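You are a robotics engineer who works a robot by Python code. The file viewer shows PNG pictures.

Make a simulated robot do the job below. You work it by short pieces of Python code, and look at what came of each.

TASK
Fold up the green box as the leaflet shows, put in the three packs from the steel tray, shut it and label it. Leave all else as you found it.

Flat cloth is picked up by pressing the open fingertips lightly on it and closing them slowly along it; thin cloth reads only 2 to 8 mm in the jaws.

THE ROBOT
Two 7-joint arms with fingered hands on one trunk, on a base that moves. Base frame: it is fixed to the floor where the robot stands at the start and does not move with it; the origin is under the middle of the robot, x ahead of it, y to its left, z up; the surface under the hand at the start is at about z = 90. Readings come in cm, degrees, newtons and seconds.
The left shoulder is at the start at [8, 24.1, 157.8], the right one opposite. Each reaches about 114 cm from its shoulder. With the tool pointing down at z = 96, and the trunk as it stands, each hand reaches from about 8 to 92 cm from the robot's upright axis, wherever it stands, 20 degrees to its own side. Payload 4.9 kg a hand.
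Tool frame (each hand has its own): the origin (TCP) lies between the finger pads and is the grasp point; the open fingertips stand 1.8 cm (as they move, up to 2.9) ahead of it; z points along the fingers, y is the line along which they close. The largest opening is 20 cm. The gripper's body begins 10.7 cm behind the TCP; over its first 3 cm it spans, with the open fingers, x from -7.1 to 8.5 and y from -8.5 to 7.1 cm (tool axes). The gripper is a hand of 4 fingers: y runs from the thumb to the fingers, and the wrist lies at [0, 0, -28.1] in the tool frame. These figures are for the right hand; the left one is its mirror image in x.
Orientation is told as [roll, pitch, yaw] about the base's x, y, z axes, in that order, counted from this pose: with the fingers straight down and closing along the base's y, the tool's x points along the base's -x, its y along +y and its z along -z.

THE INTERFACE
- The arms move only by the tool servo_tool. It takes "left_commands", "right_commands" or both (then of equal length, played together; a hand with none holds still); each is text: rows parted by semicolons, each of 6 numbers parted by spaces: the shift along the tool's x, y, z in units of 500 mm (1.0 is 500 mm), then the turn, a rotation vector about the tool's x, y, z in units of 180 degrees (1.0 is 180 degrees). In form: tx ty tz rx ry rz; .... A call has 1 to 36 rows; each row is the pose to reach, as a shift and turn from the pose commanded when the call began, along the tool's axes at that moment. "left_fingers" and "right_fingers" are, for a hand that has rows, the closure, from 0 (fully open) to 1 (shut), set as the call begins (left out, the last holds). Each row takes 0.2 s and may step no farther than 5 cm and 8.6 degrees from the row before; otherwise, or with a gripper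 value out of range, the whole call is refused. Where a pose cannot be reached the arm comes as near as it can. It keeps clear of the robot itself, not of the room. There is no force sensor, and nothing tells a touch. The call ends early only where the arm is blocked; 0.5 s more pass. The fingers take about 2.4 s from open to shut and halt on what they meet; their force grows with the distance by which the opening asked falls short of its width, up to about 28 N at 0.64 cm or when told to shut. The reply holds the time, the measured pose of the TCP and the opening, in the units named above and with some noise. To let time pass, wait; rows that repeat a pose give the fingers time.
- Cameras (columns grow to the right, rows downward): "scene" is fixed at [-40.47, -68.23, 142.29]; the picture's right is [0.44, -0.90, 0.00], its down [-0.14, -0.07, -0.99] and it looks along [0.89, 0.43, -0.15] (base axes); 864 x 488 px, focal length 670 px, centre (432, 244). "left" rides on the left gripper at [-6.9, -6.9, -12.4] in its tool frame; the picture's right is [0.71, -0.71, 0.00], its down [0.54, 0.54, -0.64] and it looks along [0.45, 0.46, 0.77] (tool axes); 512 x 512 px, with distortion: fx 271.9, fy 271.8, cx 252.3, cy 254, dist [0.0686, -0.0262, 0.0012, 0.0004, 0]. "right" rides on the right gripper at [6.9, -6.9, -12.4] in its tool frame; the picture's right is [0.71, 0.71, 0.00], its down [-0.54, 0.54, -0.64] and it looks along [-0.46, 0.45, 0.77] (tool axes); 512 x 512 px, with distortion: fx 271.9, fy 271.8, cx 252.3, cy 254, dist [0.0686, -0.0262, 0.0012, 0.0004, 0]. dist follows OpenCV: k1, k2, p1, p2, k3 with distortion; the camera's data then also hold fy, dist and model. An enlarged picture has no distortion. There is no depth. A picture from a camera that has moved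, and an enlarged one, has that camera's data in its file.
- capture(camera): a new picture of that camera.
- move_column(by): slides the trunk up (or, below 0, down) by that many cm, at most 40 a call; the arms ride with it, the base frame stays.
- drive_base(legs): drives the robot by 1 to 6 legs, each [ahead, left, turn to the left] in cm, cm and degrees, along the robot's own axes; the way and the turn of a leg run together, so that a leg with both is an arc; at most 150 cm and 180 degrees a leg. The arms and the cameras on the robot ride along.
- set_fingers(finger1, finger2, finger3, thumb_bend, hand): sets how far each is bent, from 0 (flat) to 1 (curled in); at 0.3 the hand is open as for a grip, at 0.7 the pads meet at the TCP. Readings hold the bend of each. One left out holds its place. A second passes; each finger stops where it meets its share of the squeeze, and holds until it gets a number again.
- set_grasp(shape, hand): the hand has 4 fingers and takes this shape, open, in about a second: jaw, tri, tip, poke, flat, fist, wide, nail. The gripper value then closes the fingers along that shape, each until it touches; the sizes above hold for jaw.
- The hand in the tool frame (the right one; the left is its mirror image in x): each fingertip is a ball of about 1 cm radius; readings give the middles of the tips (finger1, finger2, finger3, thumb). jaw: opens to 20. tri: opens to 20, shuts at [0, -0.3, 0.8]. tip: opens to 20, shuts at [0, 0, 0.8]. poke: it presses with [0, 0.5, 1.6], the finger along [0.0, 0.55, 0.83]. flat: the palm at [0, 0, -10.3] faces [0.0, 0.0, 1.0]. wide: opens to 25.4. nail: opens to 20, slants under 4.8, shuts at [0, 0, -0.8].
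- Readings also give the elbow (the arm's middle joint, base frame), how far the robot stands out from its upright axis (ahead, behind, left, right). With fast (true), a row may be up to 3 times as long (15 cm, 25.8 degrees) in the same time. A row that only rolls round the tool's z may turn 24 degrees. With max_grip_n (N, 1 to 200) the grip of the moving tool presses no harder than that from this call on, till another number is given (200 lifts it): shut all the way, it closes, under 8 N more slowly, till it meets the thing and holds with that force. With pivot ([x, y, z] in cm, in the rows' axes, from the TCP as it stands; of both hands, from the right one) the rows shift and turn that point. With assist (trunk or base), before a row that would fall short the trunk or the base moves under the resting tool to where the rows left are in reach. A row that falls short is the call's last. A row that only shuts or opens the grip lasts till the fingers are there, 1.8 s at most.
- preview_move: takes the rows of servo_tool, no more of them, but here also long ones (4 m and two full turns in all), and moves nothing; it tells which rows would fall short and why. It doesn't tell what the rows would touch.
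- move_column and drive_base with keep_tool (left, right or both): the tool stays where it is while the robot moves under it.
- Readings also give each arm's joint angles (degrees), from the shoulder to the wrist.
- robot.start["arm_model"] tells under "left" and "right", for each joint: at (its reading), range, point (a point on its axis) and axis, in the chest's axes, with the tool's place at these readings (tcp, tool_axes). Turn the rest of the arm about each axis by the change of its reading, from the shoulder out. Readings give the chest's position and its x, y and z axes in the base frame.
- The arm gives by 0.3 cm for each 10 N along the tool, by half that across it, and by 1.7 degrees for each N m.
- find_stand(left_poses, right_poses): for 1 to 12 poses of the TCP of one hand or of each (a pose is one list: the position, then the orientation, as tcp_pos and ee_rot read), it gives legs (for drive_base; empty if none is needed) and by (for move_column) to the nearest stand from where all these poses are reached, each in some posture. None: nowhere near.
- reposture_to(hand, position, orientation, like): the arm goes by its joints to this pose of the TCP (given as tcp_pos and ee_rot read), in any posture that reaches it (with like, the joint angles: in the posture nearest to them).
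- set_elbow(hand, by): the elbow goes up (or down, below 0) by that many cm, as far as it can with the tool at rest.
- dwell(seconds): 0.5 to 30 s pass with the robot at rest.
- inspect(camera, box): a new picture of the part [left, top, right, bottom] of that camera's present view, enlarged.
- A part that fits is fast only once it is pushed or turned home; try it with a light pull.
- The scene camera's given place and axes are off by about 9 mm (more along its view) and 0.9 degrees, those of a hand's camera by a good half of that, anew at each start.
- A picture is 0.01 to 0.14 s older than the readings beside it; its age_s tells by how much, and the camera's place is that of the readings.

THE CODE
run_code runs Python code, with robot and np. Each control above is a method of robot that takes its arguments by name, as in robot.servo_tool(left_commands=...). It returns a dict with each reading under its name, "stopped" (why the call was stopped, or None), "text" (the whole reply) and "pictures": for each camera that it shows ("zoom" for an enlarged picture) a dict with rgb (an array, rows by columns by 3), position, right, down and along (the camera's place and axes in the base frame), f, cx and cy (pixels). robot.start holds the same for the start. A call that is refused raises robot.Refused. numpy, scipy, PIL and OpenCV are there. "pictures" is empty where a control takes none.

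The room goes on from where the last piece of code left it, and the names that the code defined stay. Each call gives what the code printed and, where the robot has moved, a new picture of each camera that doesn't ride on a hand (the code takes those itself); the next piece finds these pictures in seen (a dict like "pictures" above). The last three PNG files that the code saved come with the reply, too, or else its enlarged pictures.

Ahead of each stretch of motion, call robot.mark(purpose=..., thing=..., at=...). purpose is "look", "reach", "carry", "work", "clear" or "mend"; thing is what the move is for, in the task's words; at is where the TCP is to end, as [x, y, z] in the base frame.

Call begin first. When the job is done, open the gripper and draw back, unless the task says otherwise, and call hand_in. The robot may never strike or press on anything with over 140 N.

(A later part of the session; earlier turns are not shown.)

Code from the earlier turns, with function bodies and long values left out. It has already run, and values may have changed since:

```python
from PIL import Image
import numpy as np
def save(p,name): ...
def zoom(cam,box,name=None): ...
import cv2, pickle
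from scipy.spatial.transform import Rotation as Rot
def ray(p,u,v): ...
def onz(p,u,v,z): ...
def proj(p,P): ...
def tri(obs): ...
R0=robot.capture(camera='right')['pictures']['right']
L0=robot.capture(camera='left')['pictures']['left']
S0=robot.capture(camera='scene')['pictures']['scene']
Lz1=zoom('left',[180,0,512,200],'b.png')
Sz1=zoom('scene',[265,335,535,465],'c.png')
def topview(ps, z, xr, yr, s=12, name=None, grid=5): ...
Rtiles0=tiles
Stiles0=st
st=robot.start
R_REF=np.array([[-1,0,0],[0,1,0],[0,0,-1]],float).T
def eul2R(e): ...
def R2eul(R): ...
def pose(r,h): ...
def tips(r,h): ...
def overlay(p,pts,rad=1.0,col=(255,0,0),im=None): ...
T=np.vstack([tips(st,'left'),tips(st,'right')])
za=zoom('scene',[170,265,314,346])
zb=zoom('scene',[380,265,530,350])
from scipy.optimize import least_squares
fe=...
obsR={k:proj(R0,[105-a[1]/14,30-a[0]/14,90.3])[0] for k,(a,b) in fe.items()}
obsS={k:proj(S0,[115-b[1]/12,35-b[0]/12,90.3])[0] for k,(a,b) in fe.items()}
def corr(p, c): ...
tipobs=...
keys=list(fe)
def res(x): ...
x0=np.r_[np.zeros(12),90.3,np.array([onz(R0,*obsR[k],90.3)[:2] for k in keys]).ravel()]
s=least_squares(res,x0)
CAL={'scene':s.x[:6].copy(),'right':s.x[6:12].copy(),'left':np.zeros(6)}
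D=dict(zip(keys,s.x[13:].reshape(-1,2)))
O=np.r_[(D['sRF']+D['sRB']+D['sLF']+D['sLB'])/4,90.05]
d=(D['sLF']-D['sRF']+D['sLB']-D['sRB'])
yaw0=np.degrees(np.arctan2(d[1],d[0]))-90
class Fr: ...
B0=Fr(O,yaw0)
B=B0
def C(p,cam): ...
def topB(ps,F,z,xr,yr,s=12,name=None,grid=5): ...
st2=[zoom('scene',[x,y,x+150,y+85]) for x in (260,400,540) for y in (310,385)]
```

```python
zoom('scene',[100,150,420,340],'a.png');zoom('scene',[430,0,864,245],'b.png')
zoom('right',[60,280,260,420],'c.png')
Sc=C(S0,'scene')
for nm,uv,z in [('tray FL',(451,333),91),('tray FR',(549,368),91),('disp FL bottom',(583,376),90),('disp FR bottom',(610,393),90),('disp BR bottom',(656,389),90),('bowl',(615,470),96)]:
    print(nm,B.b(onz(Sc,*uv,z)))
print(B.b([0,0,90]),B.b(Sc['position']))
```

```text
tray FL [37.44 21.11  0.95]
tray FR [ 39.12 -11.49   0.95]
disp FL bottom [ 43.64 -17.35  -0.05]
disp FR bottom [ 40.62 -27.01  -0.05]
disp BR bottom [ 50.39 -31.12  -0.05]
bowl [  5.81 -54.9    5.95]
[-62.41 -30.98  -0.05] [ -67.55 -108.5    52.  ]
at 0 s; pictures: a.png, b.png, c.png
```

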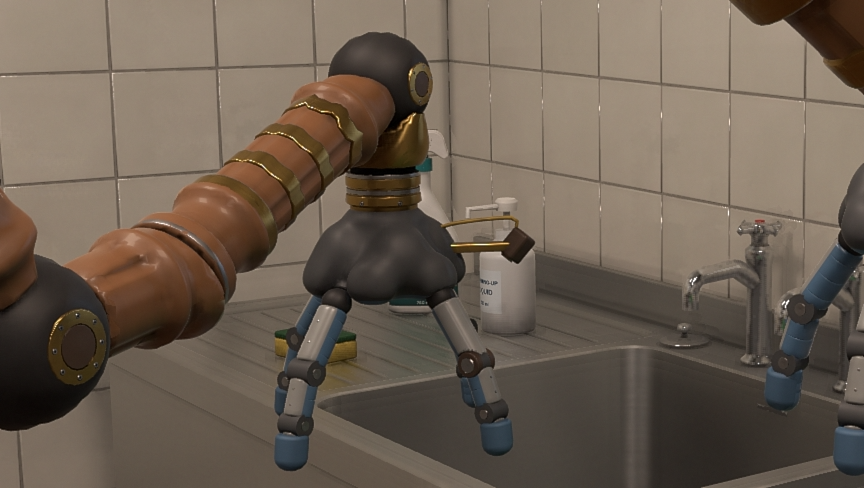

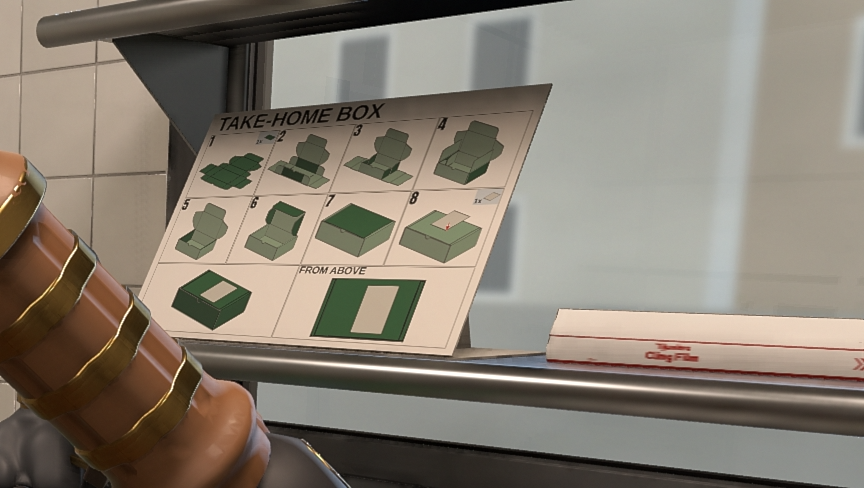

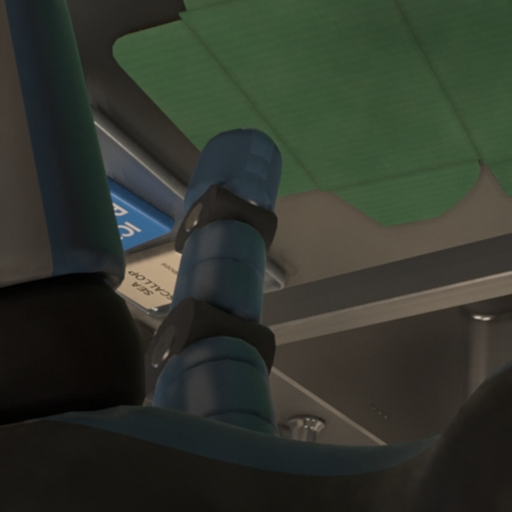

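```python
lib=r'''
from scipy.spatial.transform import Slerp
AM=robot.start['arm_model']
def rv(ax,deg):
    ax=np.array(ax,float); ax=ax/np.linalg.norm(ax); a=np.radians(deg)
    K=np.array([[0,-ax[2],ax[1]],[ax[2],0,-ax[0]],[-ax[1],ax[0],0]])
    return np.eye(3)+np.sin(a)*K+(1-np.cos(a))*K@K
def fk(h,q):
    m=AM[h]; R=np.eye(3); t=np.zeros(3); pts=[];axs=[]
    for i in range(7):
        p=np.array(m['point'][i]); a=np.array(m['axis'][i])
        pts.append(R@p+t); axs.append(R@a)
        Ri=rv(a,q[i]-m['at'][i]); ti=p-Ri@p
        t=R@ti+t; R=R@Ri
    return R@np.array(m['tcp'])+t, R@np.array(m['tool_axes']).T, np.array(pts), np.array(axs)
def chest(r): return np.array(r['chest position'],float), np.array(r['chest axes'],float).T
def ik(h,p,R,q0,ch,it=60,center=0.02):
    cp,cR=ch; p=cR.T@(p-cp); R=cR.T@R
    rg=np.array(AM[h]['range']); q=np.array(q0,float); mid=rg.mean(1); half=(rg[:,1]-rg[:,0])/2
    for k in range(it):
        tp,tR,pts,axs=fk(h,q)
        e=np.r_[p-tp,30*Rot.from_matrix(R@tR.T).as_rotvec()]
        J=np.vstack([np.cross(axs,tp-pts).T,30*axs.T])
        u=(q-mid)/half
        w=1/(1+50*np.clip(np.abs(u)-0.85,0,1)/0.15)
        Jw=J*w
        Ji=Jw.T@np.linalg.inv(Jw@J.T+0.3*np.eye(6))
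        g=-center*u**5*(k<it-12)
        dq=Ji@e+(np.eye(7)-Ji@J)@g
        dq=np.degrees(dq); m=np.abs(dq).max()
        if m>10: dq*=10/m
        q=np.clip(q+dq,rg[:,0],rg[:,1])
        if m<0.02 and k>3: break
    tp,tR,pts,axs=fk(h,q)
    return q,np.linalg.norm(p-tp),np.degrees(np.linalg.norm(Rot.from_matrix(R@tR.T).as_rotvec())),pts@cR.T+cp
def unit(v): v=np.array(v,float); return v/np.linalg.norm(v)
def ori_cam(h,z,cam):
    # tool orientation with tool z along z and the camera's side toward cam
    z=unit(z); c=np.array(cam,float); c=unit(c-z*(c@z)); d=np.cross(z,c)
    ct=unit([1,-1,0]) if h=='right' else unit([-1,-1,0]); dt=np.cross([0,0,1],ct)
    return np.stack([c,d,z],1)@np.stack([ct,dt,[0,0,1]],0)
def ori_y(z,y):
    z=unit(z); y=np.array(y,float); y=unit(y-z*(y@z)); return np.stack([np.cross(y,z),y,z],1)
def dirv(az,el):
    # az: heading from +X to +Y, el: degrees below horizontal
    a,e=np.radians([az,el]); return np.array([np.cos(a)*np.cos(e),np.sin(a)*np.cos(e),-np.sin(e)])
def fdirs(h):
    s=1 if h=='right' else -1
    return np.array([[s,0,0],[0,1,0],[-s,0,0],[0,-1,0]],float)
def finger_pts(r,zt=0.8):
    b=np.array([5.5,-12.3]); t=np.array([r,zt]); d=t-np.array([0.1 if r>6 else -0.2,2.6])
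    v=d-b; L=np.linalg.norm(v); l1,l2=7.5,4.25; L=min(L,l1+l2-1e-3)
    a=(l1*l1-l2*l2+L*L)/(2*L); hh=np.sqrt(max(l1*l1-a*a,0)); u=unit(v); n=np.array([u[1],-u[0]])
    return np.array([b,b+a*u+hh*n,d,t])
def hand_spheres(h,rs,zs=None):
    S=[];rs=np.broadcast_to(rs,4)
    for i,(dv,r) in enumerate(zip(fdirs(h),rs)):
        P=finger_pts(r,0.8 if zs is None else zs[i]); P3=P[:,:1]*dv+P[:,1:]*np.array([0,0,1.])
        for a,b,n,rad in((0,1,6,1.4),(1,2,4,1.35),(2,3,3,1.15)):
            for s in np.arange(n)/n: S.append(np.r_[P3[a]*(1-s)+P3[b]*s,rad])
        S.append(np.r_[P3[3],1.0])
        S.append(np.r_[dv*4.2+[0,0,-14],2.9])
    for z,r in((-15,4.5),(-19,3.3),(-22,3.3),(-25,3.5),(-28.1,4.6)): S.append([0,0,z,r])
    s=1 if h=='right' else -1
    S.append([7.3*s,-7.3,-13.2,1.8]); S.append([5.5*s,-5.5,-14.5,1.5])
    return np.array(S)
def hand_world(h,p,R,rs,zs=None):
    S=hand_spheres(h,rs,zs); return np.c_[S[:,:3]@R.T+p,S[:,3]]
def sdist(A,Bb):
    return (np.linalg.norm(A[:,None,:3]-Bb[None,:,:3],axis=2)-A[:,None,3]-Bb[None,:,3]).min()
# box model (box frame), hinges at mid thickness
ZM=0.17
def box_panels(a):
    g=lambda k:a.get(k,0.)
    out={}
    def H(T,pt,ax,deg):
        R=rv(ax,deg); pt=np.array([pt[0],pt[1],ZM]); M=np.eye(4); M[:3,:3]=R; M[:3,3]=pt-R@pt; return T@M
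    def add(n,T,poly):
        P=np.array([[x,y,ZM] for x,y in poly]); out[n]=P@T[:3,:3].T+T[:3,3]
    I=np.eye(4)
    add('base',I,[(-7.15,-11.15),(7.15,-11.15),(7.15,11.15),(-7.15,11.15)])
    F=H(I,(-7.15,0),(0,1,0),g('f')); add('front',F,[(-7.15,-10.9),(-7.15,10.9),(-14.35,10.9),(-14.35,-10.9)])
    K=H(I,(7.15,0),(0,-1,0),g('b')); add('back',K,[(7.15,-10.9),(7.15,10.9),(14.35,10.9),(14.35,-10.9)])
    L=H(K,(14.35,0),(0,-1,0),g('l')); add('lid',L,[(14.35,-10.05),(14.35,10.05),(28.1,10.05),(28.1,-10.05)])
    Tk=H(L,(28.1,0),(0,-1,0),g('t')); add('tuck',Tk,[(28.1,-9.65),(28.1,9.65),(32.6,9.65),(34,9),(34.65,7.6),(34.65,-7.6),(34,-9),(32.6,-9.65)])
    for s,n in((1,'L'),(-1,'R')):
        add('ef'+n,H(F,(0,10.9*s),(s,0,0),g('ef'+n)),[(x,y*s) for x,y in[(-7.45,10.9),(-7.45,17.6),(-12.5,17.6),(-13.85,15),(-14.15,10.9)]])
        add('eb'+n,H(K,(0,10.9*s),(s,0,0),g('eb'+n)),[(x,y*s) for x,y in[(7.45,10.9),(7.45,17.6),(12.5,17.6),(13.85,15),(14.15,10.9)]])
        add('d'+n,H(L,(0,10.05*s),(s,0,0),g('d'+n)),[(x,y*s) for x,y in[(14.55,10.05),(15.3,12.2),(17.3,14.4),(20.3,16.4),(25.2,16.4),(27.4,10.05)]])
        O_=H(I,(0,11.15*s),(s,0,0),g('o'+n)); add('o'+n,O_,[(x,y*s) for x,y in[(-7.2,11.15),(7.2,11.15),(7.2,18.45),(-7.2,18.45)]])
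        S_=H(O_,(0,18.45*s),(s,0,0),g('s'+n)); add('s'+n,S_,[(x,y*s) for x,y in[(-6.8,18.45),(6.8,18.45),(6.8,19.1),(-6.8,19.1)]])
        N_=H(S_,(0,19.1*s),(s,0,0),g('i'+n)); add('i'+n,N_,[(x,y*s) for x,y in[(-6.8,19.1),(6.8,19.1),(6.5,26.2),(-6.5,26.2)]])
    return out
def poly_dist(P,S):
    n=unit(np.cross(P[1]-P[0],P[2]-P[0])); c=P.mean(0); X=S[:,:3]
    d=(X-c)@n; Q=X-d[:,None]*n; inside=np.ones(len(X),bool); best=np.full(len(X),1e9)
    for i in range(len(P)):
        a,b=P[i],P[(i+1)%len(P)]; e=b-a; m=np.cross(n,e)
        if m@(c-a)<0: m=-m
        inside&=(Q-a)@m>=0
        t=np.clip((X-a)@e/(e@e),0,1); best=np.minimum(best,np.linalg.norm(X-a-t[:,None]*e,axis=1))
    return np.where(inside,np.abs(d),best)-S[:,3]-0.15
def clear_box(S,pan,lim=1.5):
    o={}
    for k,P in pan.items():
        d=poly_dist(P,S).min()
        if d<lim: o[k]=round(float(d),1)
    return o
def table_clear(Sw):
    # Sw: world spheres; table slab 0..-4 in B0
    X=B0.b(Sw[:,:3]); a=np.radians(5.8); e1=np.array([np.cos(a),np.sin(a)]); e2=np.array([-np.sin(a),np.cos(a)])
    u=(X[:,:2]-[-15.1,17.7])@e1; v=(X[:,:2]-[-15.1,17.7])@e2
    d=np.stack([-u,v,np.maximum(X[:,2],-4.5-X[:,2])],1)
    return (np.linalg.norm(np.maximum(d,0),axis=1)+np.minimum(d.max(1),0)-Sw[:,3]).min()
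def draw_box(p,F,a,im=None,col=(255,60,60),only=None):
    if im is None: im=p['rgb'].copy()
    for k,P in box_panels(a).items():
        if only and k not in only: continue
        W=F.w(P)
        for i in range(len(W)):
            seg=W[i]+np.linspace(0,1,8)[:,None]*(W[(i+1)%len(W)]-W[i])
            cc=(seg-p['position']); dep=cc@p['along']
            ok=(dep>1)&(np.linalg.norm(cc,axis=1)<2.2*dep)
            if ok.sum()<2: continue
            cv2.polylines(im,[(proj(p,seg[ok])*16).astype(np.int32)],False,col,1,cv2.LINE_AA,4)
    return im
def sketch(pan,hands,name,s=9):
    ims=[]
    for (i,j,si,sj,oi,oj,W,Hh) in((0,2,1,-1,32,42,70,50),(1,2,-1,-1,40,42,80,50)):
        im=np.full((Hh*s,W*s,3),255,np.uint8)
        f=lambda P:(np.c_[(si*P[:,i]+oi)*s,(sj*P[:,j]+oj)*s]).astype(np.int32)
        cv2.line(im,(0,oj*s),(W*s,oj*s),(120,120,120),1)
        for S,c in zip(hands,((0,0,255),(255,0,0),(200,0,200),(0,150,200))):
            for q,r in zip(f(S),S[:,3]): cv2.circle(im,tuple(int(v) for v in q),int(r*s),c,1)
        for P in pan.values(): cv2.polylines(im,[f(P)],True,(0,130,0),2)
        ims.append(im)
    im=np.hstack(ims)
    if name: Image.fromarray(im).save(name)
    return im
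# motion
CMD={}; LAST=[robot.start]; LOG=[]
def sync(r,hs=('left','right')):
    LAST[0]=r
    for h in hs: CMD[h]=pose(r,h)
def pdist(a,b):
    return np.linalg.norm(a[0]-b[0]),np.degrees(np.linalg.norm(Rot.from_matrix(b[1]@a[1].T).as_rotvec()))
def lerp(a,b,s):
    w=Rot.from_matrix(b[1]@a[1].T).as_rotvec()
    return a[0]*(1-s)+b[0]*s, Rot.from_rotvec(w*s).as_matrix()@a[1]
def seg(a,b,step=4.0,ang=8.0,n=None):
    d,t=pdist(a,b); m=max(1,int(np.ceil(max(d/step,t/ang)-1e-6)))
    if n: m=max(m,n)
    return [lerp(a,b,(i+1)/m) for i in range(m)]
def path(start,wps,step=4.0,ang=8.0,smooth=0):
    out=[];a=start
    for w in wps: out+=seg(a,w,step,ang); a=w
    for k in range(smooth):
        al=[start]+out
        out=[lerp(al[i],lerp(al[i-1],al[i+1],.5),.5) for i in range(1,len(al)-1)]+[out[-1]]
    return out
def stretch(start,P,n):
    al=[start]+list(P); o=[]
    for i in range(1,n+1):
        x=i*len(P)/n; k=min(int(x),len(P)-1); o.append(lerp(al[k],al[k+1],x-k))
    return o
def rows(start,P):
    p0,R0_=start; o=[]
    for p,R in P:
        t=R0_.T@(p-p0)/50; w=Rot.from_matrix(R0_.T@R).as_rotvec()/np.pi
        o.append(' '.join('%.5f'%v for v in np.r_[t,w]))
    return '; '.join(o)
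def W(p,R,F=None):
    F=F or B; return F.w(p),F.R@R
def inB(ps,F=None):
    F=F or B; return F.b(ps[0]),F.R.T@ps[1]
def status(r=None):
    r=r or LAST[0]
    for h in('left','right'):
        p,R=pose(r,h); e=B.R.T@(p-CMD[h][0]); ea=np.degrees(B.R.T@Rot.from_matrix(R@CMD[h][1].T).as_rotvec())
        print(h,'B',B.b(p),'err',e,ea,'w',r[h+'_gripper_width'],'q',r[h+'_joint angles'],'bend',r[h+'_bend'])
    print('t',r['clock'],'stopped',r['stopped'])
def go(left=None,right=None,lf=None,rf=None,quiet=False,**kw):
    Ps={h:list(P) for h,P in(('left',left),('right',right)) if P}
    n=max(len(P) for P in Ps.values())
    for h in Ps: Ps[h]+=[Ps[h][-1]]*(n-len(Ps[h]))
    fs={'left':lf,'right':rf}; nc=int(np.ceil(n/36)); m=int(np.ceil(n/nc))
    for i in range(0,n,m):
        a=dict(kw)
        for h,P in Ps.items():
            a[h+'_commands']=rows(CMD[h],P[i:i+m])
            if fs[h] is not None and i==0: a[h+'_fingers']=float(fs[h])
        r=robot.servo_tool(**a); LAST[0]=r; LOG.append((a,r['text']))
        for h,P in Ps.items(): CMD[h]=P[i:i+m][-1]
        if r['stopped']:
            print('STOPPED',r['text']); status(r); sync(r,list(Ps)); raise RuntimeError('stopped')
    if not quiet: status(r)
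    return r
def preview(left=None,right=None):
    a={}
    n=max(len(P) for P in(left,right) if P)
    for h,P in(('left',left),('right',right)):
        if P:
            P=list(P)+[P[-1]]*(n-len(P))
            if n>36: P=stretch(CMD[h],P,36)
            a[h+'_commands']=rows(CMD[h],P)
    print(robot.preview_move(**a)['text'])
def simq(h,P,q0=None,ch=None,every=None):
    q=np.array(q0 if q0 is not None else LAST[0][h+'_joint angles']); ch=ch or chest(LAST[0]); worst=0
    for i,(p,R) in enumerate(P):
        q,e,a,pts=ik(h,p,R,q,ch,it=25)
        worst=max(worst,e,a)
        if every and (i%every==0 or i==len(P)-1): print(' ',h,i,q.round(0),round(e,1),round(a,1),'elbow',B.b(pts[3]).round(0))
    return q,worst
def cap(cam): return C(robot.capture(camera=cam)['pictures'][cam],cam)
def zm(cam,box): return C(robot.inspect(camera=cam,box=[int(round(v)) for v in box])['pictures']['zoom'],cam)
def mark(purpose,thing,p): robot.mark(purpose=purpose,thing=thing,at=[round(float(v),1) for v in p])
'''
open('lib.py','w').write(lib); exec(lib)
sync(robot.start)
for h in('left','right'):
    tp,tR,_,_=fk(h,st[h+'_joint angles']) if isinstance(st,dict) else fk(h,robot.start[h+'_joint angles'])
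    cp,cR=chest(robot.start); print(cp+cR@tp,pose(robot.start,h)[0],R2eul(cR@tR))
z=zm('scene',[100,150,420,340]); S=hand_world('left',*CMD['left'],11)
im=z['rgb'].copy()
for s_ in S: overlay(z,s_[:3],s_[3],im=im)
Image.fromarray(draw_box(z,B,{},im)).save('a.png')
Image.fromarray(draw_box(C(Sz1,'scene'),B,{})).save('b.png')
```

```text
[ 67.77  30.93 103.58] [ 68.11  30.87 103.26] [ 0.02 -0.15 -0.04]
[ 61.16 -21.57 112.95] [ 61.65 -21.61 112.64] [ 0.02 -0.21 -0.04]
at 0 s; pictures: a.png, b.png
```

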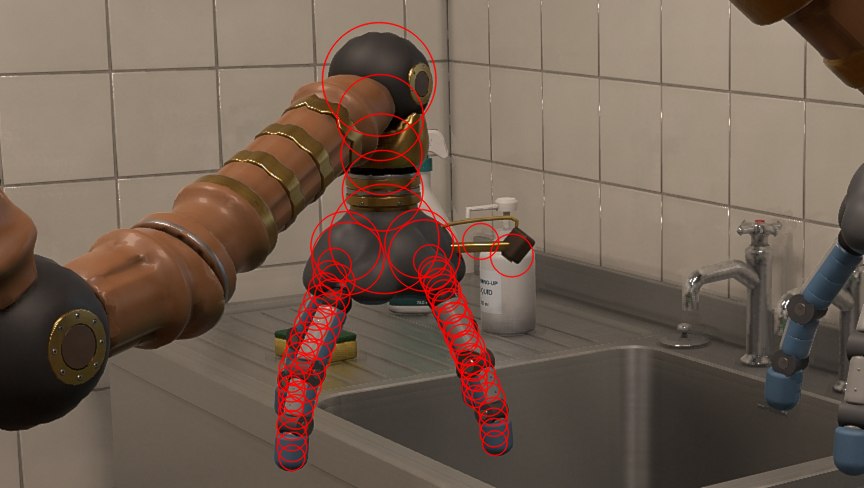

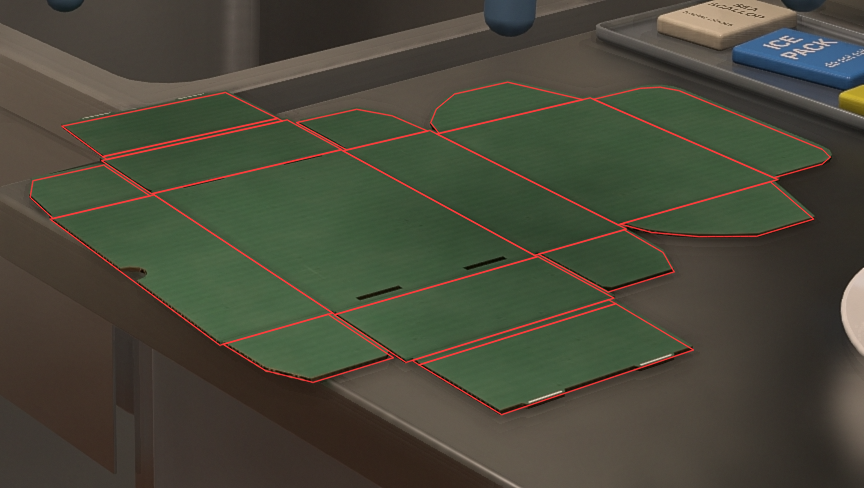

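```python
def chest_at(X,Y,dz=0,hd=None):
    hd=B0.yaw if hd is None else hd
    R=Rot.from_euler('z',hd,degrees=True).as_matrix(); p=B0.w([X,Y,0]); p=p+R@[0.73,0,0]; p[2]=157.8+dz
    return p,R
def sq(h,R,r):
    # tips offsets in frame of R
    return (fdirs(h)*r+[0,0,0.8])@R.T
def rightA(th,rad,pitch,Yc=-7.5,r=3.5,off=1.2):
    R=ori_cam('right',dirv(0,pitch),dirv(0,pitch+90))
    t=np.radians(th); tip=np.array([-7.15,Yc,ZM])+rad*np.array([-np.cos(t),0,np.sin(t)])+off*np.array([-np.sin(t),0,-np.cos(t)])
    return tip-R[:,2]*0.8-dirv(0,pitch+90)*r/2**.5,R
def leftside(tip,el,roll,r):
    # tool points to -Y; roll: rotation of the finger square about the tool axis; camera on +X side at roll 0
    z=dirv(-90,el); Rr=rv(z,-roll)
    R=Rr@ori_cam('left',z,[1,0,0]); up=Rr@dirv(-90,el-90)
    return np.array(tip)-z*0.8+up*r/2**.5,R
for X,dz in((-62,0),(-62,-10),(-66,0),(-62,10)):
    ch=chest_at(X,0,dz); print('stand',X,dz)
    for h,wps in(('right',[rightA(0,7,35),rightA(45,6,50),rightA(120,5.8,85)]),('left',[leftside([3,7,1.3],60,0,3),leftside([16,9,1.2],12,0,5.5),leftside([9,9,9],20,-60,3),leftside([3,9,9],20,-115,3)])):
        p,R=CMD[h]; c0=chest(robot.start); cur=(ch[0]+ch[1]@c0[1].T@(p-c0[0])-[0,0,0],ch[1]@R); q=robot.start[h+'_joint angles']
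        for w in wps:
            P=seg(cur,W(*w)); q,e=simq(h,P,q,ch); cur=P[-1]; print(' ',h,q.round(0),round(e,1),B.b(ik(h,*cur,q,ch)[3][3]).round(0), inB(cur)[1]@unit([1 if h=='right' else -1,-1,0]))
```

```text
stand -62 0
  right [  47.   47. -147.  111.  -28.  -87.   67.] 0.1 [-31. -45.  35.] [-0.57 -0.   -0.82]
  right [  55.   48. -135.  120.   -8.  -83.   47.] 0.0 [-34. -48.  35.] [-0.77  0.   -0.64]
  right [  41.   53. -104.  101.   46.  -84.   22.] 0.0 [-25. -44.  40.] [-1.    0.   -0.09]
  left [ 15.  16. -25.  83.  36. -92. 148.] 0.0 [-38.  26.  26.] [ 1. -0.  0.]
  left [ 11.  45. -10.  12.  83. -87. 102.] 3.4 [-20.  30.  39.] [ 1. -0.  0.]
  left [ 22.  24. -19.  60.  77. -93.  67.] 2.5 [-33.  32.  29.] [ 0.5  -0.3   0.81]
  left [ 32.  16. -26.  70.  76. -95.  13.] 0.0 [-39.  31.  26.] [-0.42 -0.31  0.85]
stand -62 -10
  right [  47.   53. -143.  125.  -24.  -95.   60.] 0.0 [-29. -47.  28.] [-0.57 -0.   -0.82]
  right [  52.   53. -128.  132.   -1.  -93.   45.] 0.0 [-32. -49.  27.] [-0.77  0.   -0.64]
  right [ 40.  59. -98. 110.  54. -92.  26.] 0.0 [-21. -46.  36.] [-1.    0.   -0.09]
  left [  16.   18.  -26.   94.   39. -102.  156.] 0.3 [-37.  25.  16.] [ 1. -0.  0.]
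  left [ 14.  42. -12.  31.  85. -93. 117.] 0.0 [-22.  31.  27.] [ 1. -0.  0.]
  left [ 27.  23. -24.  76.  80. -96.  81.] 0.0 [-34.  33.  18.] [ 0.5  -0.3   0.81]
  left [ 38.  16. -33.  85.  79. -98.  27.] 0.0 [-40.  33.  16.] [-0.42 -0.31  0.85]
stand -66 0
  right [  53.   45. -143.  108.  -30.  -80.   60.] 0.0 [-38. -46.  34.] [-0.57 -0.   -0.82]
  right [  56.   46. -129.  116.   -6.  -79.   41.] 0.0 [-41. -47.  33.] [-0.77  0.   -0.64]
  right [ 38.  51. -98.  95.  47. -85.  16.] 0.0 [-28. -42.  40.] [-1.    0.   -0.09]
  left [  9.  21. -19.  75.  36. -90. 146.] 0.0 [-38.  26.  28.] [ 1. -0.  0.]
  left [ 10.  44.  -2.  19.  76. -86. 106.] 6.0 [-24.  30.  38.] [ 1. -0.  0.]
  left [ 15.  30. -10.  49.  74. -93.  63.] 4.7 [-32.  31.  31.] [ 0.5  -0.3   0.81]
  left [ 23.  21. -18.  61.  76. -94.  10.] 0.0 [-39.  31.  28.] [-0.42 -0.31  0.85]
stand -62 10
  right [  47.   40. -147.   94.  -34.  -78.   73.] 1.3 [-35. -42.  41.] [-0.57 -0.   -0.82]
  right [  56.   42. -139.  105.  -14.  -72.   50.] 0.0 [-36. -45.  43.] [-0.77  0.   -0.64]
  right [  40.   45. -105.   89.   40.  -76.   17.] 0.0 [-27. -41.  46.] [-1.    0.   -0.09]
  left [  0.  16.  -7.  67.  32. -81. 137.] 0.0 [-37.  24.  36.] [ 1. -0.  0.]
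  left [  8.  39.  10.  17.  64. -85.  99.] 8.0 [-23.  29.  46.] [ 1. -0.  0.]
  left [  7.  32.  12.  32.  59. -92.  46.] 6.7 [-27.  28.  42.] [ 0.5  -0.3   0.81]
  left [ 10.  21.   5.  47.  64. -94.  -6.] 0.0 [-35.  28.  37.] [-0.42 -0.31  0.85]
at 0 s; pictures: none, as the robot has not moved
```

```python
tgt=B0.w([-60,3,0])[:2]; x,y,hd=LAST[0]['robot x, y, heading']; th=B0.yaw-hd
d=Rot.from_euler('z',-(hd+th/2),degrees=True).as_matrix()[:2,:2]@(tgt-[x,y]); d/=np.sinc(np.radians(th/2)/np.pi)
print(d,th)
mark('reach','green box',B0.w([1.6,-18.6,22.6]))
r=robot.drive_base(legs=[[float(d[0]),float(d[1]),float(th)]]); sync(r); status(r); print(r['robot x, y, heading'],B0.b(r['chest position']),r['stands out'])
L1=cap('left');R1=cap('right')
Image.fromarray(np.hstack([draw_box(L1,B,{}),draw_box(R1,B,{})])).save('a.png')
```

```text
[10.34 33.1 ] -26.942837633521457
left B [ 8.33 34.32 13.31] err [0. 0. 0.] [0. 0. 0.] w 20.01 q [3.8, 22.4, 3.5, 92.5, -1.5, -114.8, 82.2] bend [0.3, 0.3, 0.3, 0.3]
right B [  1.81 -18.27  22.55] err [0. 0. 0.] [0. 0. 0.] w 19.99 q [52.0, 46.9, -78.6, 110.9, 50.5, -112.2, -43.7] bend [0.3, 0.3, 0.3, 0.3]
t 2.9 stopped None
[17.53, 29.54, -26.7] [-59.14   3.3   67.81] [80.3, 30.0, 43.0, 56.8]
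at 3 s; pictures: scene, a.png
```

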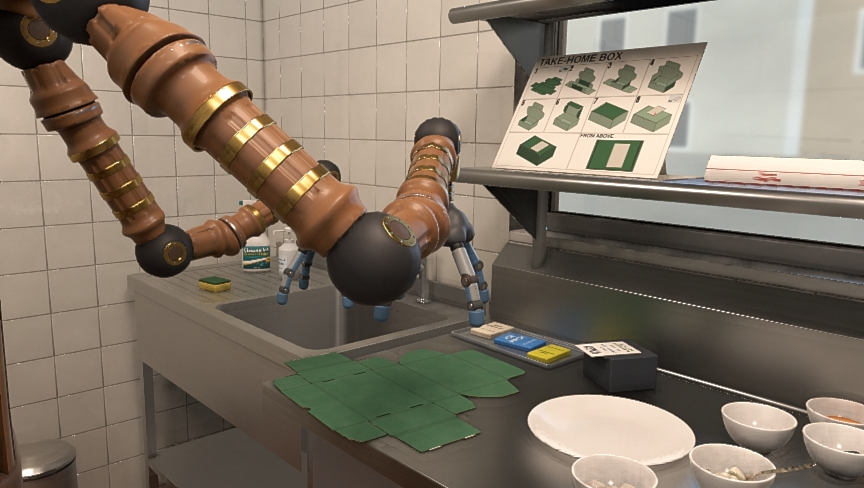

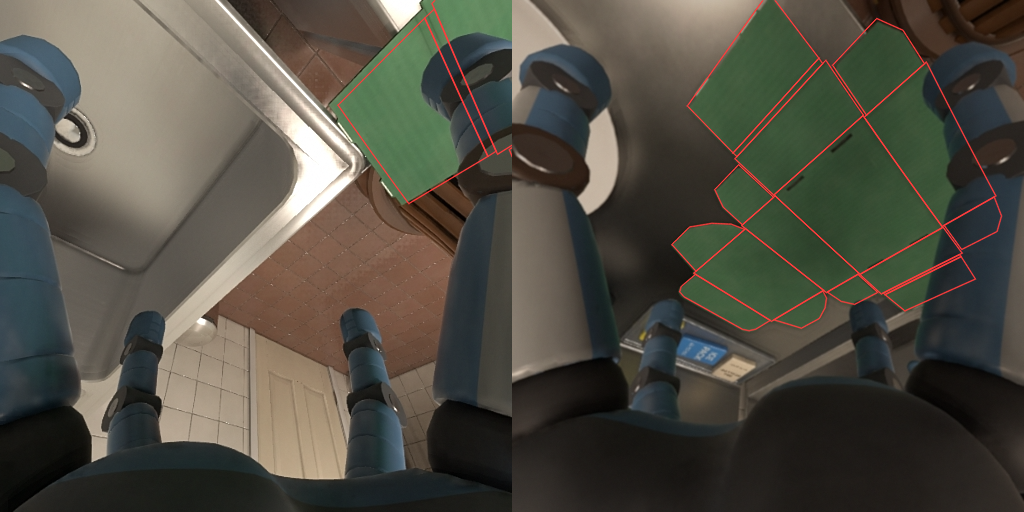

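```python
def rawz(cam,box): return robot.inspect(camera=cam,box=[int(round(v)) for v in box])['pictures']['zoom']
VIEWS=[('right',p) for p in Rtiles0]+[('left',Lz1)]+[('scene',p) for p in Stiles0[:4]]
VIEWS+=[('right',rawz('right',[x,y,x+170,y+170])) for x in(155,325) for y in(0,165)]
VIEWS+=[('left',rawz('left',[310,0,512,210]))]
VIEWS+=[('scene',rawz('scene',[x,y,x+150,y+85])) for x in (260,400) for y in (320,385)]
def up(ps,dz,dx=0,dy=0): return ps[0]+np.array([dx,dy,dz]),ps[1]
def check(Ls,Rs,rl,rr,a={},every=3,F=None):
    n=max(len(Ls),len(Rs)); pan=box_panels(a) if a is not None else {}
    for i in range(n):
        if i%every and i!=n-1: continue
        l=Ls[min(i,len(Ls)-1)]; r_=Rs[min(i,len(Rs)-1)]
        f=lambda x:(x(i) if callable(x) else x)
        A=hand_world('left',*l,f(rl)); Bq=hand_world('right',*r_,f(rr))
        tb=lambda S:np.c_[(F or B).b(S[:,:3]),S[:,3]]
        print(i,'hh %.1f tabL %.1f tabR %.1f'%(sdist(A,Bq),table_clear(A),table_clear(Bq)),'L',clear_box(tb(A),pan),'R',clear_box(tb(Bq),pan))
Lhold=leftside([3,7,1.33],60,0,3)
Lpre=W(*up(Lhold,12)); Rpre=W(*up(rightA(0,7.1,35),12,-2.5))
PL=seg(CMD['left'],Lpre); PR=seg(CMD['right'],Rpre); n=max(len(PL),len(PR)); print(n)
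PL=seg(CMD['left'],Lpre,n=n); PR=seg(CMD['right'],Rpre,n=n)
check(PL,PR,lambda i:max(3,11-i*0.8),lambda i:max(3.5,11-i*0.8))
simq('left',PL,every=3);simq('right',PR,every=3)
preview(PL,PR)
for th,rad,pi in((0,7.1,35),(8,7.1,35),(16,6.9,37),(30,6.2,42),(60,5.8,60),(90,5.8,75),(120,5.8,85)):
    print(th,end=' '); check([W(*Lhold)],[W(*rightA(th,rad,pi))],3,3.5,{'f':th})
```

```text
9
0 hh 26.0 tabL 12.3 tabR 18.7 L {} R {}
3 hh 20.9 tabL 11.7 tabR 13.7 L {} R {}
6 hh 13.7 tabL 11.1 tabR 10.9 L {} R {}
8 hh 12.7 tabL 11.8 tabR 10.2 L {} R {}
  left 0 [  13.   23.  -10.   92.    8. -115.   95.] 0.3 0.7 elbow [-31.  31.  28.]
  left 3 [  47.   40.  -72.   94.   52. -100.  143.] 0.0 0.0 elbow [-29.  47.  34.]
  left 6 [  35.   26.  -53.   97.   45. -103.  155.] 0.0 0.0 elbow [-32.  37.  29.]
  left 8 [   6.   16.  -18.   99.   36. -105.  158.] 0.0 0.0 elbow [-35.  28.  26.]
  right 0 [  58.   50.  -88.  117.   50. -103.  -34.] 0.0 0.0 elbow [-30. -48.  39.]
  right 3 [  77.   44. -112.  133.   25.  -89.  -16.] 0.0 0.0 elbow [-41. -49.  34.]
  right 6 [  68.   57. -140.  137.  -10.  -83.   34.] 0.0 0.0 elbow [-36. -53.  41.]
  right 8 [  46.   58. -147.  132.  -26. -102.   67.] 3.2 3.6 elbow [-25. -45.  41.]
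right hand would fall short: row 9 (row 9: joint 3 at its end (1 is at the shoulder); short by 2.4 cm and 7.0 degrees; another posture of the arm reaches the last pose; with assist the robot looks for a place from which the rows are in reach)
left fingertips at the last pose, as now bent (base frame): [[84.5, 5.7, 100.6], [70.6, 12.7, 100.6], [64.5, 0.6, 108.4], [78.4, -6.3, 108.4]]
right fingertips at the last pose, as now bent (base frame): [[52.0, 8.9, 96.9], [59.9, 5.0, 109.5], [53.0, -8.8, 109.5], [45.0, -4.9, 96.9]]
0 0 hh 12.5 tabL 0.3 tabR 0.5 L {'base': 0.0, 'back': 1.2} R {'front': -0.3, 'efR': 0.1}
8 0 hh 12.4 tabL 0.3 tabR 0.5 L {'base': 0.0, 'back': 1.2} R {'front': -0.2, 'efR': 0.2}
16 0 hh 11.8 tabL 0.3 tabR 0.6 L {'base': 0.0, 'back': 1.2} R {'front': -0.2, 'efR': 0.2}
30 0 hh 10.6 tabL 0.3 tabR 1.3 L {'base': 0.0, 'back': 1.2} R {'front': -0.2, 'efR': 0.1}
60 0 hh 7.4 tabL 0.3 tabR 3.6 L {'base': 0.0, 'back': 1.2} R {'front': -0.1, 'efR': 0.2}
90 0 hh 5.5 tabL 0.3 tabR 5.0 L {'base': 0.0, 'back': 1.2} R {'front': 0.0, 'efR': 0.4}
120 0 hh 5.3 tabL 0.3 tabR 4.8 L {'base': 0.0, 'front': 1.1, 'back': 1.2, 'efL': 0.9} R {'front': 0.0, 'efR': 0.4}
at 3 s; pictures: scene, 058_zoom.png, 059_zoom.png, 060_zoom.png
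```

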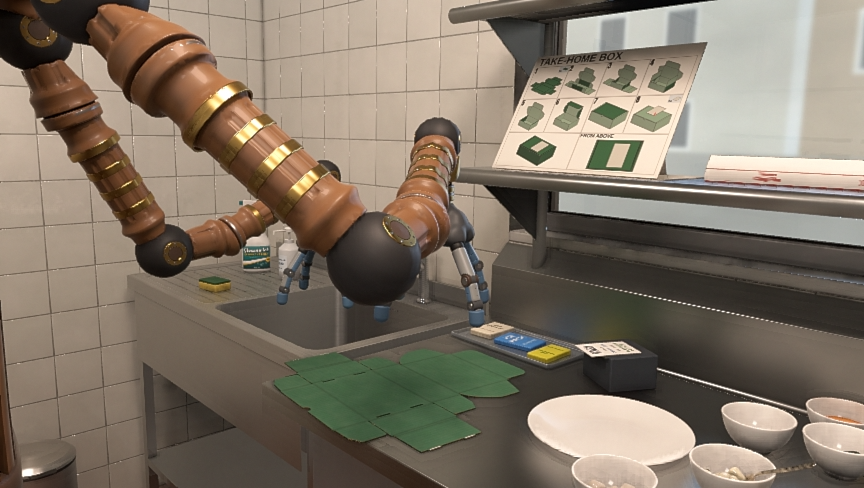

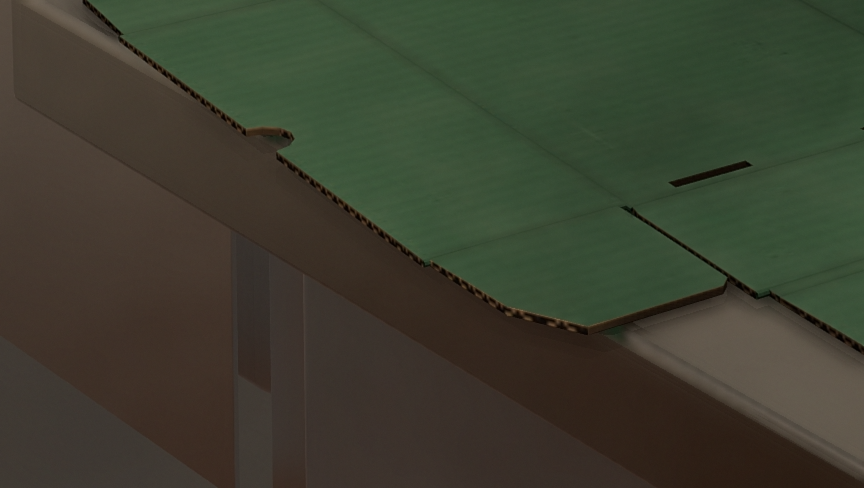

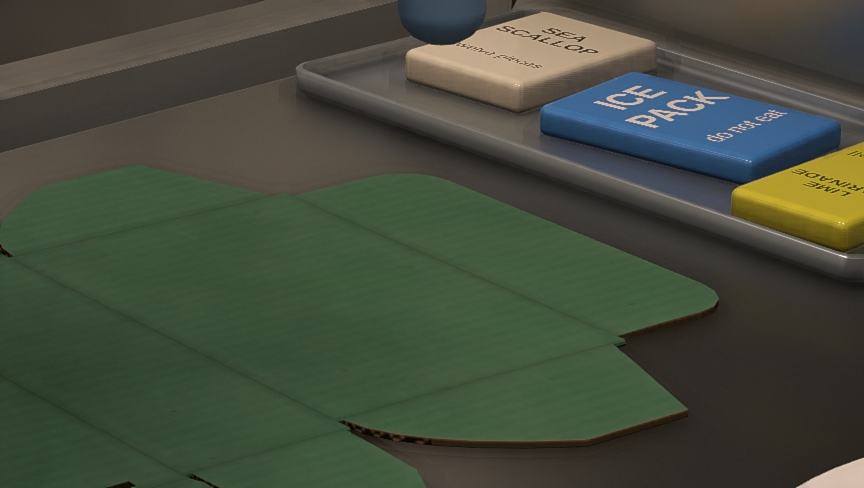

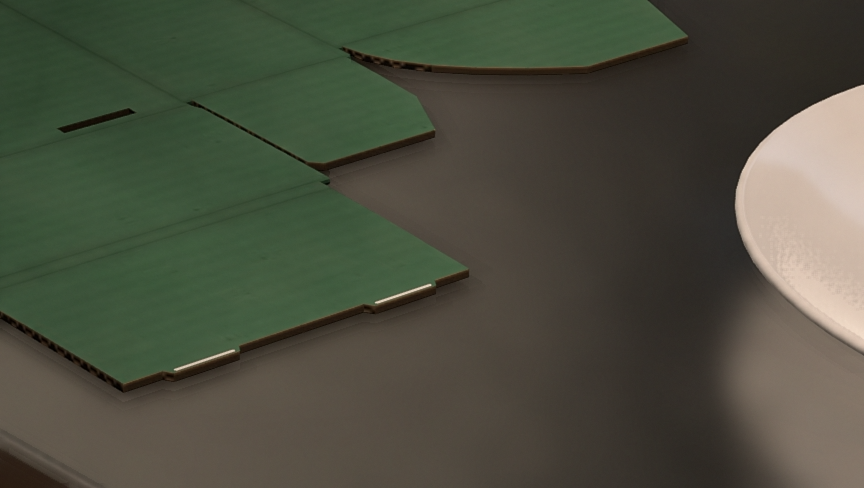

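```python
def rightA(th,rad,pitch,az=0,Yt=-9.3,r=3.5,off=1.2):
    R=ori_cam('right',dirv(az,pitch),dirv(az,pitch+90))
    t=np.radians(th); tip=np.array([-7.15,Yt,ZM])+rad*np.array([-np.cos(t),0,np.sin(t)])+off*np.array([-np.sin(t),0,-np.cos(t)])
    return tip-R[:,2]*0.8-(dirv(az,pitch+90)+dirv(az-90,0))*r/2**.5,R
def armA(th):
    rad=np.interp(th,[0,10,20,35,130],[6.85,6.8,6.5,5.8,5.6]); pi=np.interp(th,[0,30,60,90,130],[40,46,62,76,86]); az=np.interp(th,[0,30,90],[30,27,0])
    return rightA(th,rad,pi,az)
Rpre=W(*up(armA(0),12,-2.5))
PL=seg(CMD['left'],Lpre); PR=seg(CMD['right'],Rpre); n=max(len(PL),len(PR)); print(n)
PL=seg(CMD['left'],Lpre,n=n); PR=seg(CMD['right'],Rpre,n=n)
q,_=simq('right',PR,every=3)
ch=chest(LAST[0]); ch=(ch[0]-[0,0,6],ch[1])
simq('right',[W(*armA(t)) for t in range(0,131,10)],q,ch,every=2)
preview(PL,PR)
for th in(0,8,16,30,60,90,120):
    print(th,end=' '); check([W(*Lhold)],[W(*armA(th))],3,3.5,{'f':th})
```

```text
8
  right 0 [  59.   49.  -88.  117.   51. -103.  -38.] 0.0 0.0 elbow [-31. -47.  38.]
  right 3 [  83.   42. -113.  133.   33.  -84.  -32.] 0.0 0.0 elbow [-44. -49.  34.]
  right 6 [  83.   59. -144.  138.   -4.  -55.    8.] 0.0 0.0 elbow [-45. -57.  42.]
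  right 7 [  82.   59. -147.  136.  -22.  -53.   24.] 6.0 5.4 elbow [-44. -57.  42.]
  right 0 [  83.   55. -147.  126.  -23.  -46.   23.] 5.4 4.5 elbow [-45. -55.  33.]
  right 2 [  77.   57. -147.  130.  -15.  -55.   23.] 0.5 0.4 elbow [-42. -55.  34.]
  right 4 [  72.   55. -139.  132.   -2.  -66.   20.] 0.0 0.0 elbow [-38. -53.  34.]
  right 6 [  65.   51. -126.  130.   14.  -81.   19.] 0.0 0.0 elbow [-35. -49.  32.]
  right 8 [  58.   48. -113.  125.   26.  -91.   21.] 0.0 0.0 elbow [-32. -46.  30.]
  right 10 [  52.   48. -104.  119.   36.  -95.   22.] 0.0 0.0 elbow [-29. -44.  31.]
  right 12 [  48.   50. -100.  112.   43.  -94.   20.] 0.0 0.0 elbow [-26. -43.  32.]
  right 13 [ 46.  51. -99. 109.  47. -93.  19.] 0.0 0.0 elbow [-25. -43.  33.]
right hand would fall short: row 8 (row 8: joint 3 at its end (1 is at the shoulder); short by 2.0 cm and 4.0 degrees; another posture of the arm reaches the last pose; with assist the robot looks for a place from which the rows are in reach)
left fingertips at the last pose, as now bent (base frame): [[84.5, 5.7, 100.6], [70.6, 12.7, 100.6], [64.5, 0.6, 108.4], [78.4, -6.3, 108.4]]
right fingertips at the last pose, as now bent (base frame): [[46.7, 8.9, 97.2], [56.5, 9.5, 109.0], [57.5, -5.9, 109.0], [47.6, -6.5, 97.1]]
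0 0 hh 13.6 tabL 0.3 tabR 0.6 L {'base': 0.0, 'back': 1.2} R {'front': -0.6, 'efR': 0.0}
8 0 hh 13.2 tabL 0.3 tabR 0.7 L {'base': 0.0, 'back': 1.2} R {'front': -0.5, 'efR': 0.1}
16 0 hh 12.6 tabL 0.3 tabR 0.7 L {'base': 0.0, 'back': 1.2} R {'front': -0.5, 'efR': 0.1}
30 0 hh 11.2 tabL 0.3 tabR 1.2 L {'base': 0.0, 'back': 1.2} R {'front': -0.5, 'efR': 0.0}
60 0 hh 7.6 tabL 0.3 tabR 3.5 L {'base': 0.0, 'back': 1.2} R {'front': -0.1, 'efR': 0.5}
90 0 hh 4.7 tabL 0.3 tabR 4.9 L {'base': 0.0, 'back': 1.2} R {'front': 0.0, 'efR': 0.8}
120 0 hh 4.6 tabL 0.3 tabR 4.6 L {'base': 0.0, 'front': 1.1, 'back': 1.2, 'efL': 0.9} R {'front': 0.1, 'efR': 0.8}
at 3 s; pictures: scene
```

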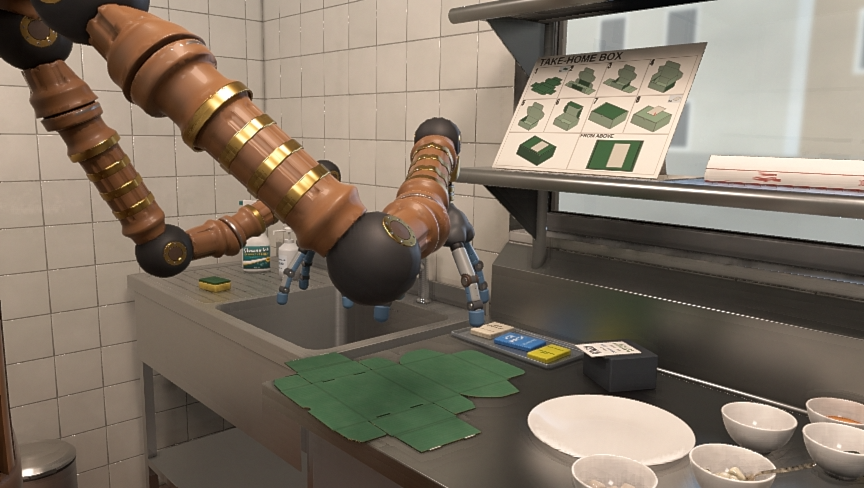

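```python
def armA(th):
    rad=np.interp(th,[0,10,20,35,130],[7.1,7.05,6.8,5.9,5.6]); pi=np.interp(th,[0,30,60,90,130],[36,42,60,76,86]); az=np.interp(th,[0,30,90],[15,15,0])
    return rightA(th,rad,pi,az)
Rpre=W(*up(armA(0),10,-2.5))
ch0=chest(LAST[0])
for q0 in([0,-30,0,120,0,-40,0],[-20,-30,-20,120,0,-40,0],[20,-20,-50,130,0,-40,0],[-40,-30,20,120,0,-40,0]):
    q,e,a,pts=ik('right',*Rpre,q0,ch0,it=100); print(q.round(0),round(e,2),round(a,2),B.b(pts[3]),B.b(pts[5]))
    ch=(ch0[0]-[0,0,6],ch0[1])
    simq('right',[W(*armA(t)) for t in range(0,131,10)],q,ch,every=4)
```

```text
[-22. -41.  -4. 132. -16. -38. -29.] 0.0 0.0 [-75.98 -30.15  31.2 ] [-38.55 -12.57  27.94]
  right 0 [-22. -37.  -2. 125. -14. -35. -29.] 0.0 0.0 elbow [-74. -29.  24.]
  right 4 [-24. -28.  -1. 131.  -9. -63. -32.] 0.0 0.0 elbow [-67. -28.  20.]
  right 8 [ -20.   -6.   -1.  125.   -6. -101.  -29.] 0.0 0.0 elbow [-52. -21.  17.]
  right 12 [ -20.    7.    4.  112.   -3. -113.  -29.] 0.0 0.0 elbow [-43. -18.  18.]
  right 13 [ -22.    9.    6.  109.   -2. -114.  -30.] 0.0 0.0 elbow [-41. -17.  18.]
[-27. -40.  -2. 132. -18. -39. -23.] 0.0 0.0 [-74.85 -32.4   31.11] [-38.55 -12.57  27.94]
  right 0 [-28. -37.   0. 125. -17. -36. -23.] 0.0 0.0 elbow [-73. -32.  23.]
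  right 4 [-30. -28.   3. 131. -10. -63. -29.] 0.0 0.0 elbow [-66. -30.  20.]
  right 8 [ -26.   -6.    5.  125.   -6. -101.  -28.] 0.0 0.0 elbow [-52. -21.  17.]
  right 12 [ -27.    7.   11.  112.   -3. -113.  -30.] 0.0 0.0 elbow [-43. -17.  18.]
  right 13 [ -30.   10.   16.  109.   -4. -114.  -32.] 0.0 0.0 elbow [-41. -16.  18.]
[ -4. -42. -11. 132.  -3. -36. -50.] 0.0 0.0 [-78.83 -21.63  31.99] [-38.55 -12.57  27.94]
  right 0 [ -4. -38. -10. 125.  -2. -33. -50.] 0.0 0.0 elbow [-76. -22.  24.]
  right 4 [  0. -29. -16. 131.  -7. -61. -46.] 0.0 0.0 elbow [-70. -19.  21.]
  right 8 [   6.   -6.  -26.  125.   -8. -101.  -32.] 0.0 0.0 elbow [-53. -19.  17.]
  right 12 [   8.    8.  -27.  112.    2. -113.  -25.] 0.0 0.0 elbow [-42. -20.  18.]
  right 13 [  12.   11.  -31.  109.    5. -114.  -23.] 0.0 0.0 elbow [-40. -21.  19.]
[-42. -41.   4. 132. -26. -43.  -9.] 0.0 0.0 [-70.83 -38.43  31.22] [-38.55 -12.57  27.94]
  right 0 [-43. -37.   7. 125. -25. -39.  -9.] 0.0 0.0 elbow [-69. -37.  24.]
  right 4 [-47. -29.  14. 131. -11. -65. -19.] 0.0 0.0 elbow [-63. -35.  21.]
  right 8 [ -44.   -6.   21.  125.   -5. -101.  -26.] 0.0 0.0 elbow [-51. -22.  17.]
  right 12 [ -47.    8.   33.  112.   -7. -113.  -34.] 0.0 0.0 elbow [-43. -15.  18.]
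  right 13 [ -56.   13.   46.  109.  -11. -113.  -39.] 0.0 0.0 elbow [-42. -12.  19.]
at 3 s; pictures: none, as the robot has not moved
```

```python
Rpre0=W(*up(armA(0),16,-2.5))
qg,e,a,pts=ik('right',*Rpre0,[-15,-41,-8,134,-12,-42,-35],ch0,it=100); print(qg,e,a)
q0=np.array(LAST[0]['right_joint angles']); mc=99
for s_ in np.linspace(0,1,11):
    tp,tR,_,_=fk('right',q0+(qg-q0)*s_); p=ch0[0]+ch0[1]@tp; c=table_clear(hand_world('right',p,ch0[1]@tR,11)); mc=min(mc,c); print(B.b(p),round(c,1))
assert mc>4 and e<0.2
mark('reach','front wall of the green box',W(*armA(0))[0])
r=robot.reposture_to(hand='right',position=[float(v) for v in Rpre0[0]],orientation=[float(v) for v in R2eul(Rpre0[1])],like=[float(v) for v in qg])
sync(r); status(r)
Rpre=W(*up(armA(0),10,-2.5))
PL=seg(CMD['left'],Lpre); PR=seg(CMD['right'],Rpre,n=len(PL))
check(PL,PR,lambda i:max(3,11-i*0.8),lambda i:max(3.5,11-i*0.8))
preview(PL,PR)
R2=cap('right'); Image.fromarray(draw_box(R2,B,{})).save('a.png')
```

```text
[-16.35 -41.    -6.91 140.06 -11.29 -45.57 -36.79] 0.001799337494076048 0.0016066977442079095
[  1.29 -18.2   22.99] 21.2
[ 3.18 -7.58 24.14] 20.2
[ 3.7   0.99 25.93] 20.0
[ 3.26  7.14 27.52] 20.0
[ 2.11 10.83 28.23] 19.6
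[ 0.34 12.22 27.68] 18.3
[-2.09 11.54 25.87] 16.1
[-5.23  9.02 23.22] 13.5
[-8.94  4.89 20.41] 11.0
[-12.9   -0.51  18.25] 9.8
[-16.61  -6.69  17.44] 11.6
left B [ 8.31 34.31 13.31] err [0. 0. 0.] [0. 0. 0.] w 20.01 q [3.8, 22.7, 3.5, 91.9, -1.5, -114.6, 82.3] bend [0.3, 0.3, 0.3, 0.3]
right B [-16.64  -6.66  17.37] err [0. 0. 0.] [0. 0. 0.] w 19.99 q [-16.6, -41.2, -7.1, 140.3, -11.8, -45.6, -36.3] bend [0.3, 0.3, 0.3, 0.3]
t 9.8 stopped None
0 hh 27.1 tabL 12.4 tabR 10.9 L {} R {}
3 hh 18.5 tabL 11.4 tabR 9.8 L {} R {}
6 hh 13.2 tabL 11.1 tabR 8.7 L {} R {}
7 hh 12.8 tabL 11.5 tabR 8.3 L {} R {}
every row is in reach
left fingertips at the last pose, as now bent (base frame): [[84.5, 5.7, 100.6], [70.6, 12.7, 100.6], [64.6, 0.6, 108.4], [78.5, -6.3, 108.4]]
right fingertips at the last pose, as now bent (base frame): [[49.6, 9.5, 94.8], [58.4, 7.7, 107.3], [55.4, -7.4, 107.3], [46.4, -5.7, 94.8]]
at 10 s; pictures: scene, a.png
```

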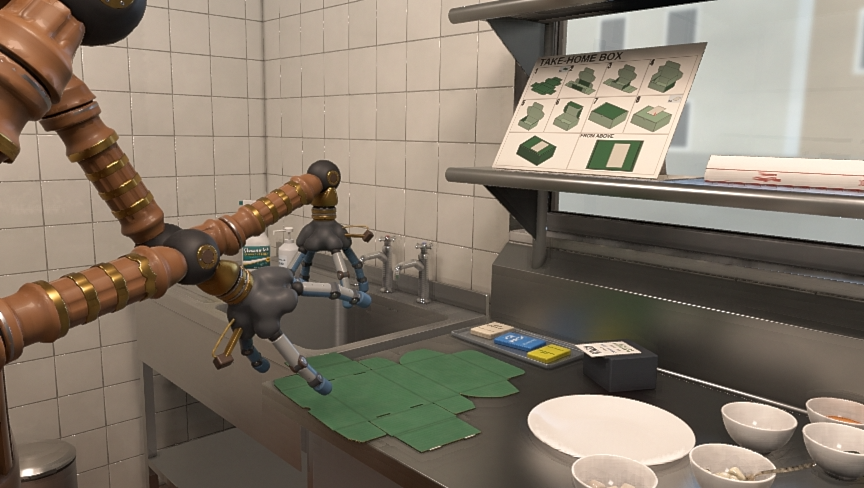

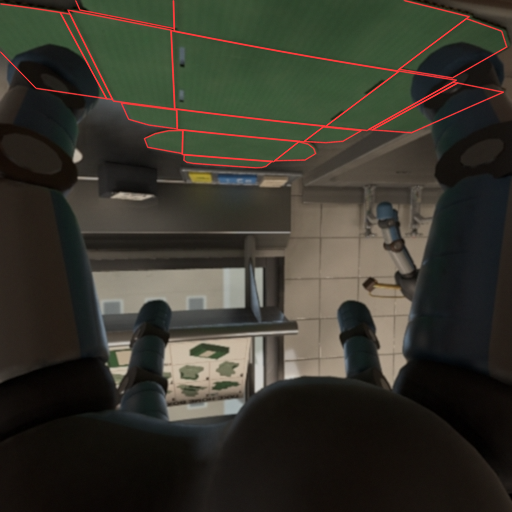

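```python
FAR={'tray':rawz('right',[175,120,305,250]),'label':rawz('right',[85,140,175,230]),'shelf':rawz('right',[100,220,320,440]),'all':rawz('right',[80,100,400,420])}
VIEWS+=[('right',rawz('right',[x,0,x+190,190])) for x in(90,240)]
Image.fromarray(np.hstack([FAR['tray']['rgb'][::-1,::-1],FAR['label']['rgb'][::-1,::-1]])).save('a.png')
Image.fromarray(np.hstack([FAR['shelf']['rgb'],FAR['all']['rgb']])).save('b.png')
Sshelf=rawz('scene',[430,130,650,255])
mark('reach','floor and front wall of the green box',W(*Lhold)[0])
r=go(PL,PR,lf=1-4/20,rf=1-5/20)
print(r['left_fingertips'],r['right_fingertips'])
L3=cap('left');R3=cap('right')
Image.fromarray(np.hstack([draw_box(L3,B,{}),draw_box(R3,B,{})])).save('c.png')
```

```text
left B [ 3.05  5.5  15.12] err [ 0.05 -0.06  0.04] [ 0.08  0.2  -0.02] w 3.83 q [-63.7, 47.6, 89.8, 99.2, -21.4, -111.7, 108.4] bend [0.63, 0.63, 0.63, 0.62]
right B [-16.76  -6.88  11.53] err [-0.15 -0.17  0.09] [0.18 0.09 0.04] w 4.97 q [-16.1, -41.3, -6.5, 132.1, -12.2, -37.3, -35.1] bend [0.6, 0.6, 0.6, 0.6]
t 13.6 stopped None
[[-2.76, 0.09, 0.83], [-0.01, 2.82, 0.82], [2.88, 0.0, 0.78], [0.02, -2.94, 0.78]] [[3.37, -0.01, 0.76], [-0.01, 3.46, 0.83], [-3.41, 0.01, 0.81], [0.02, -3.52, 0.78]]
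at 14 s; pictures: scene, a.png, b.png, c.png
```

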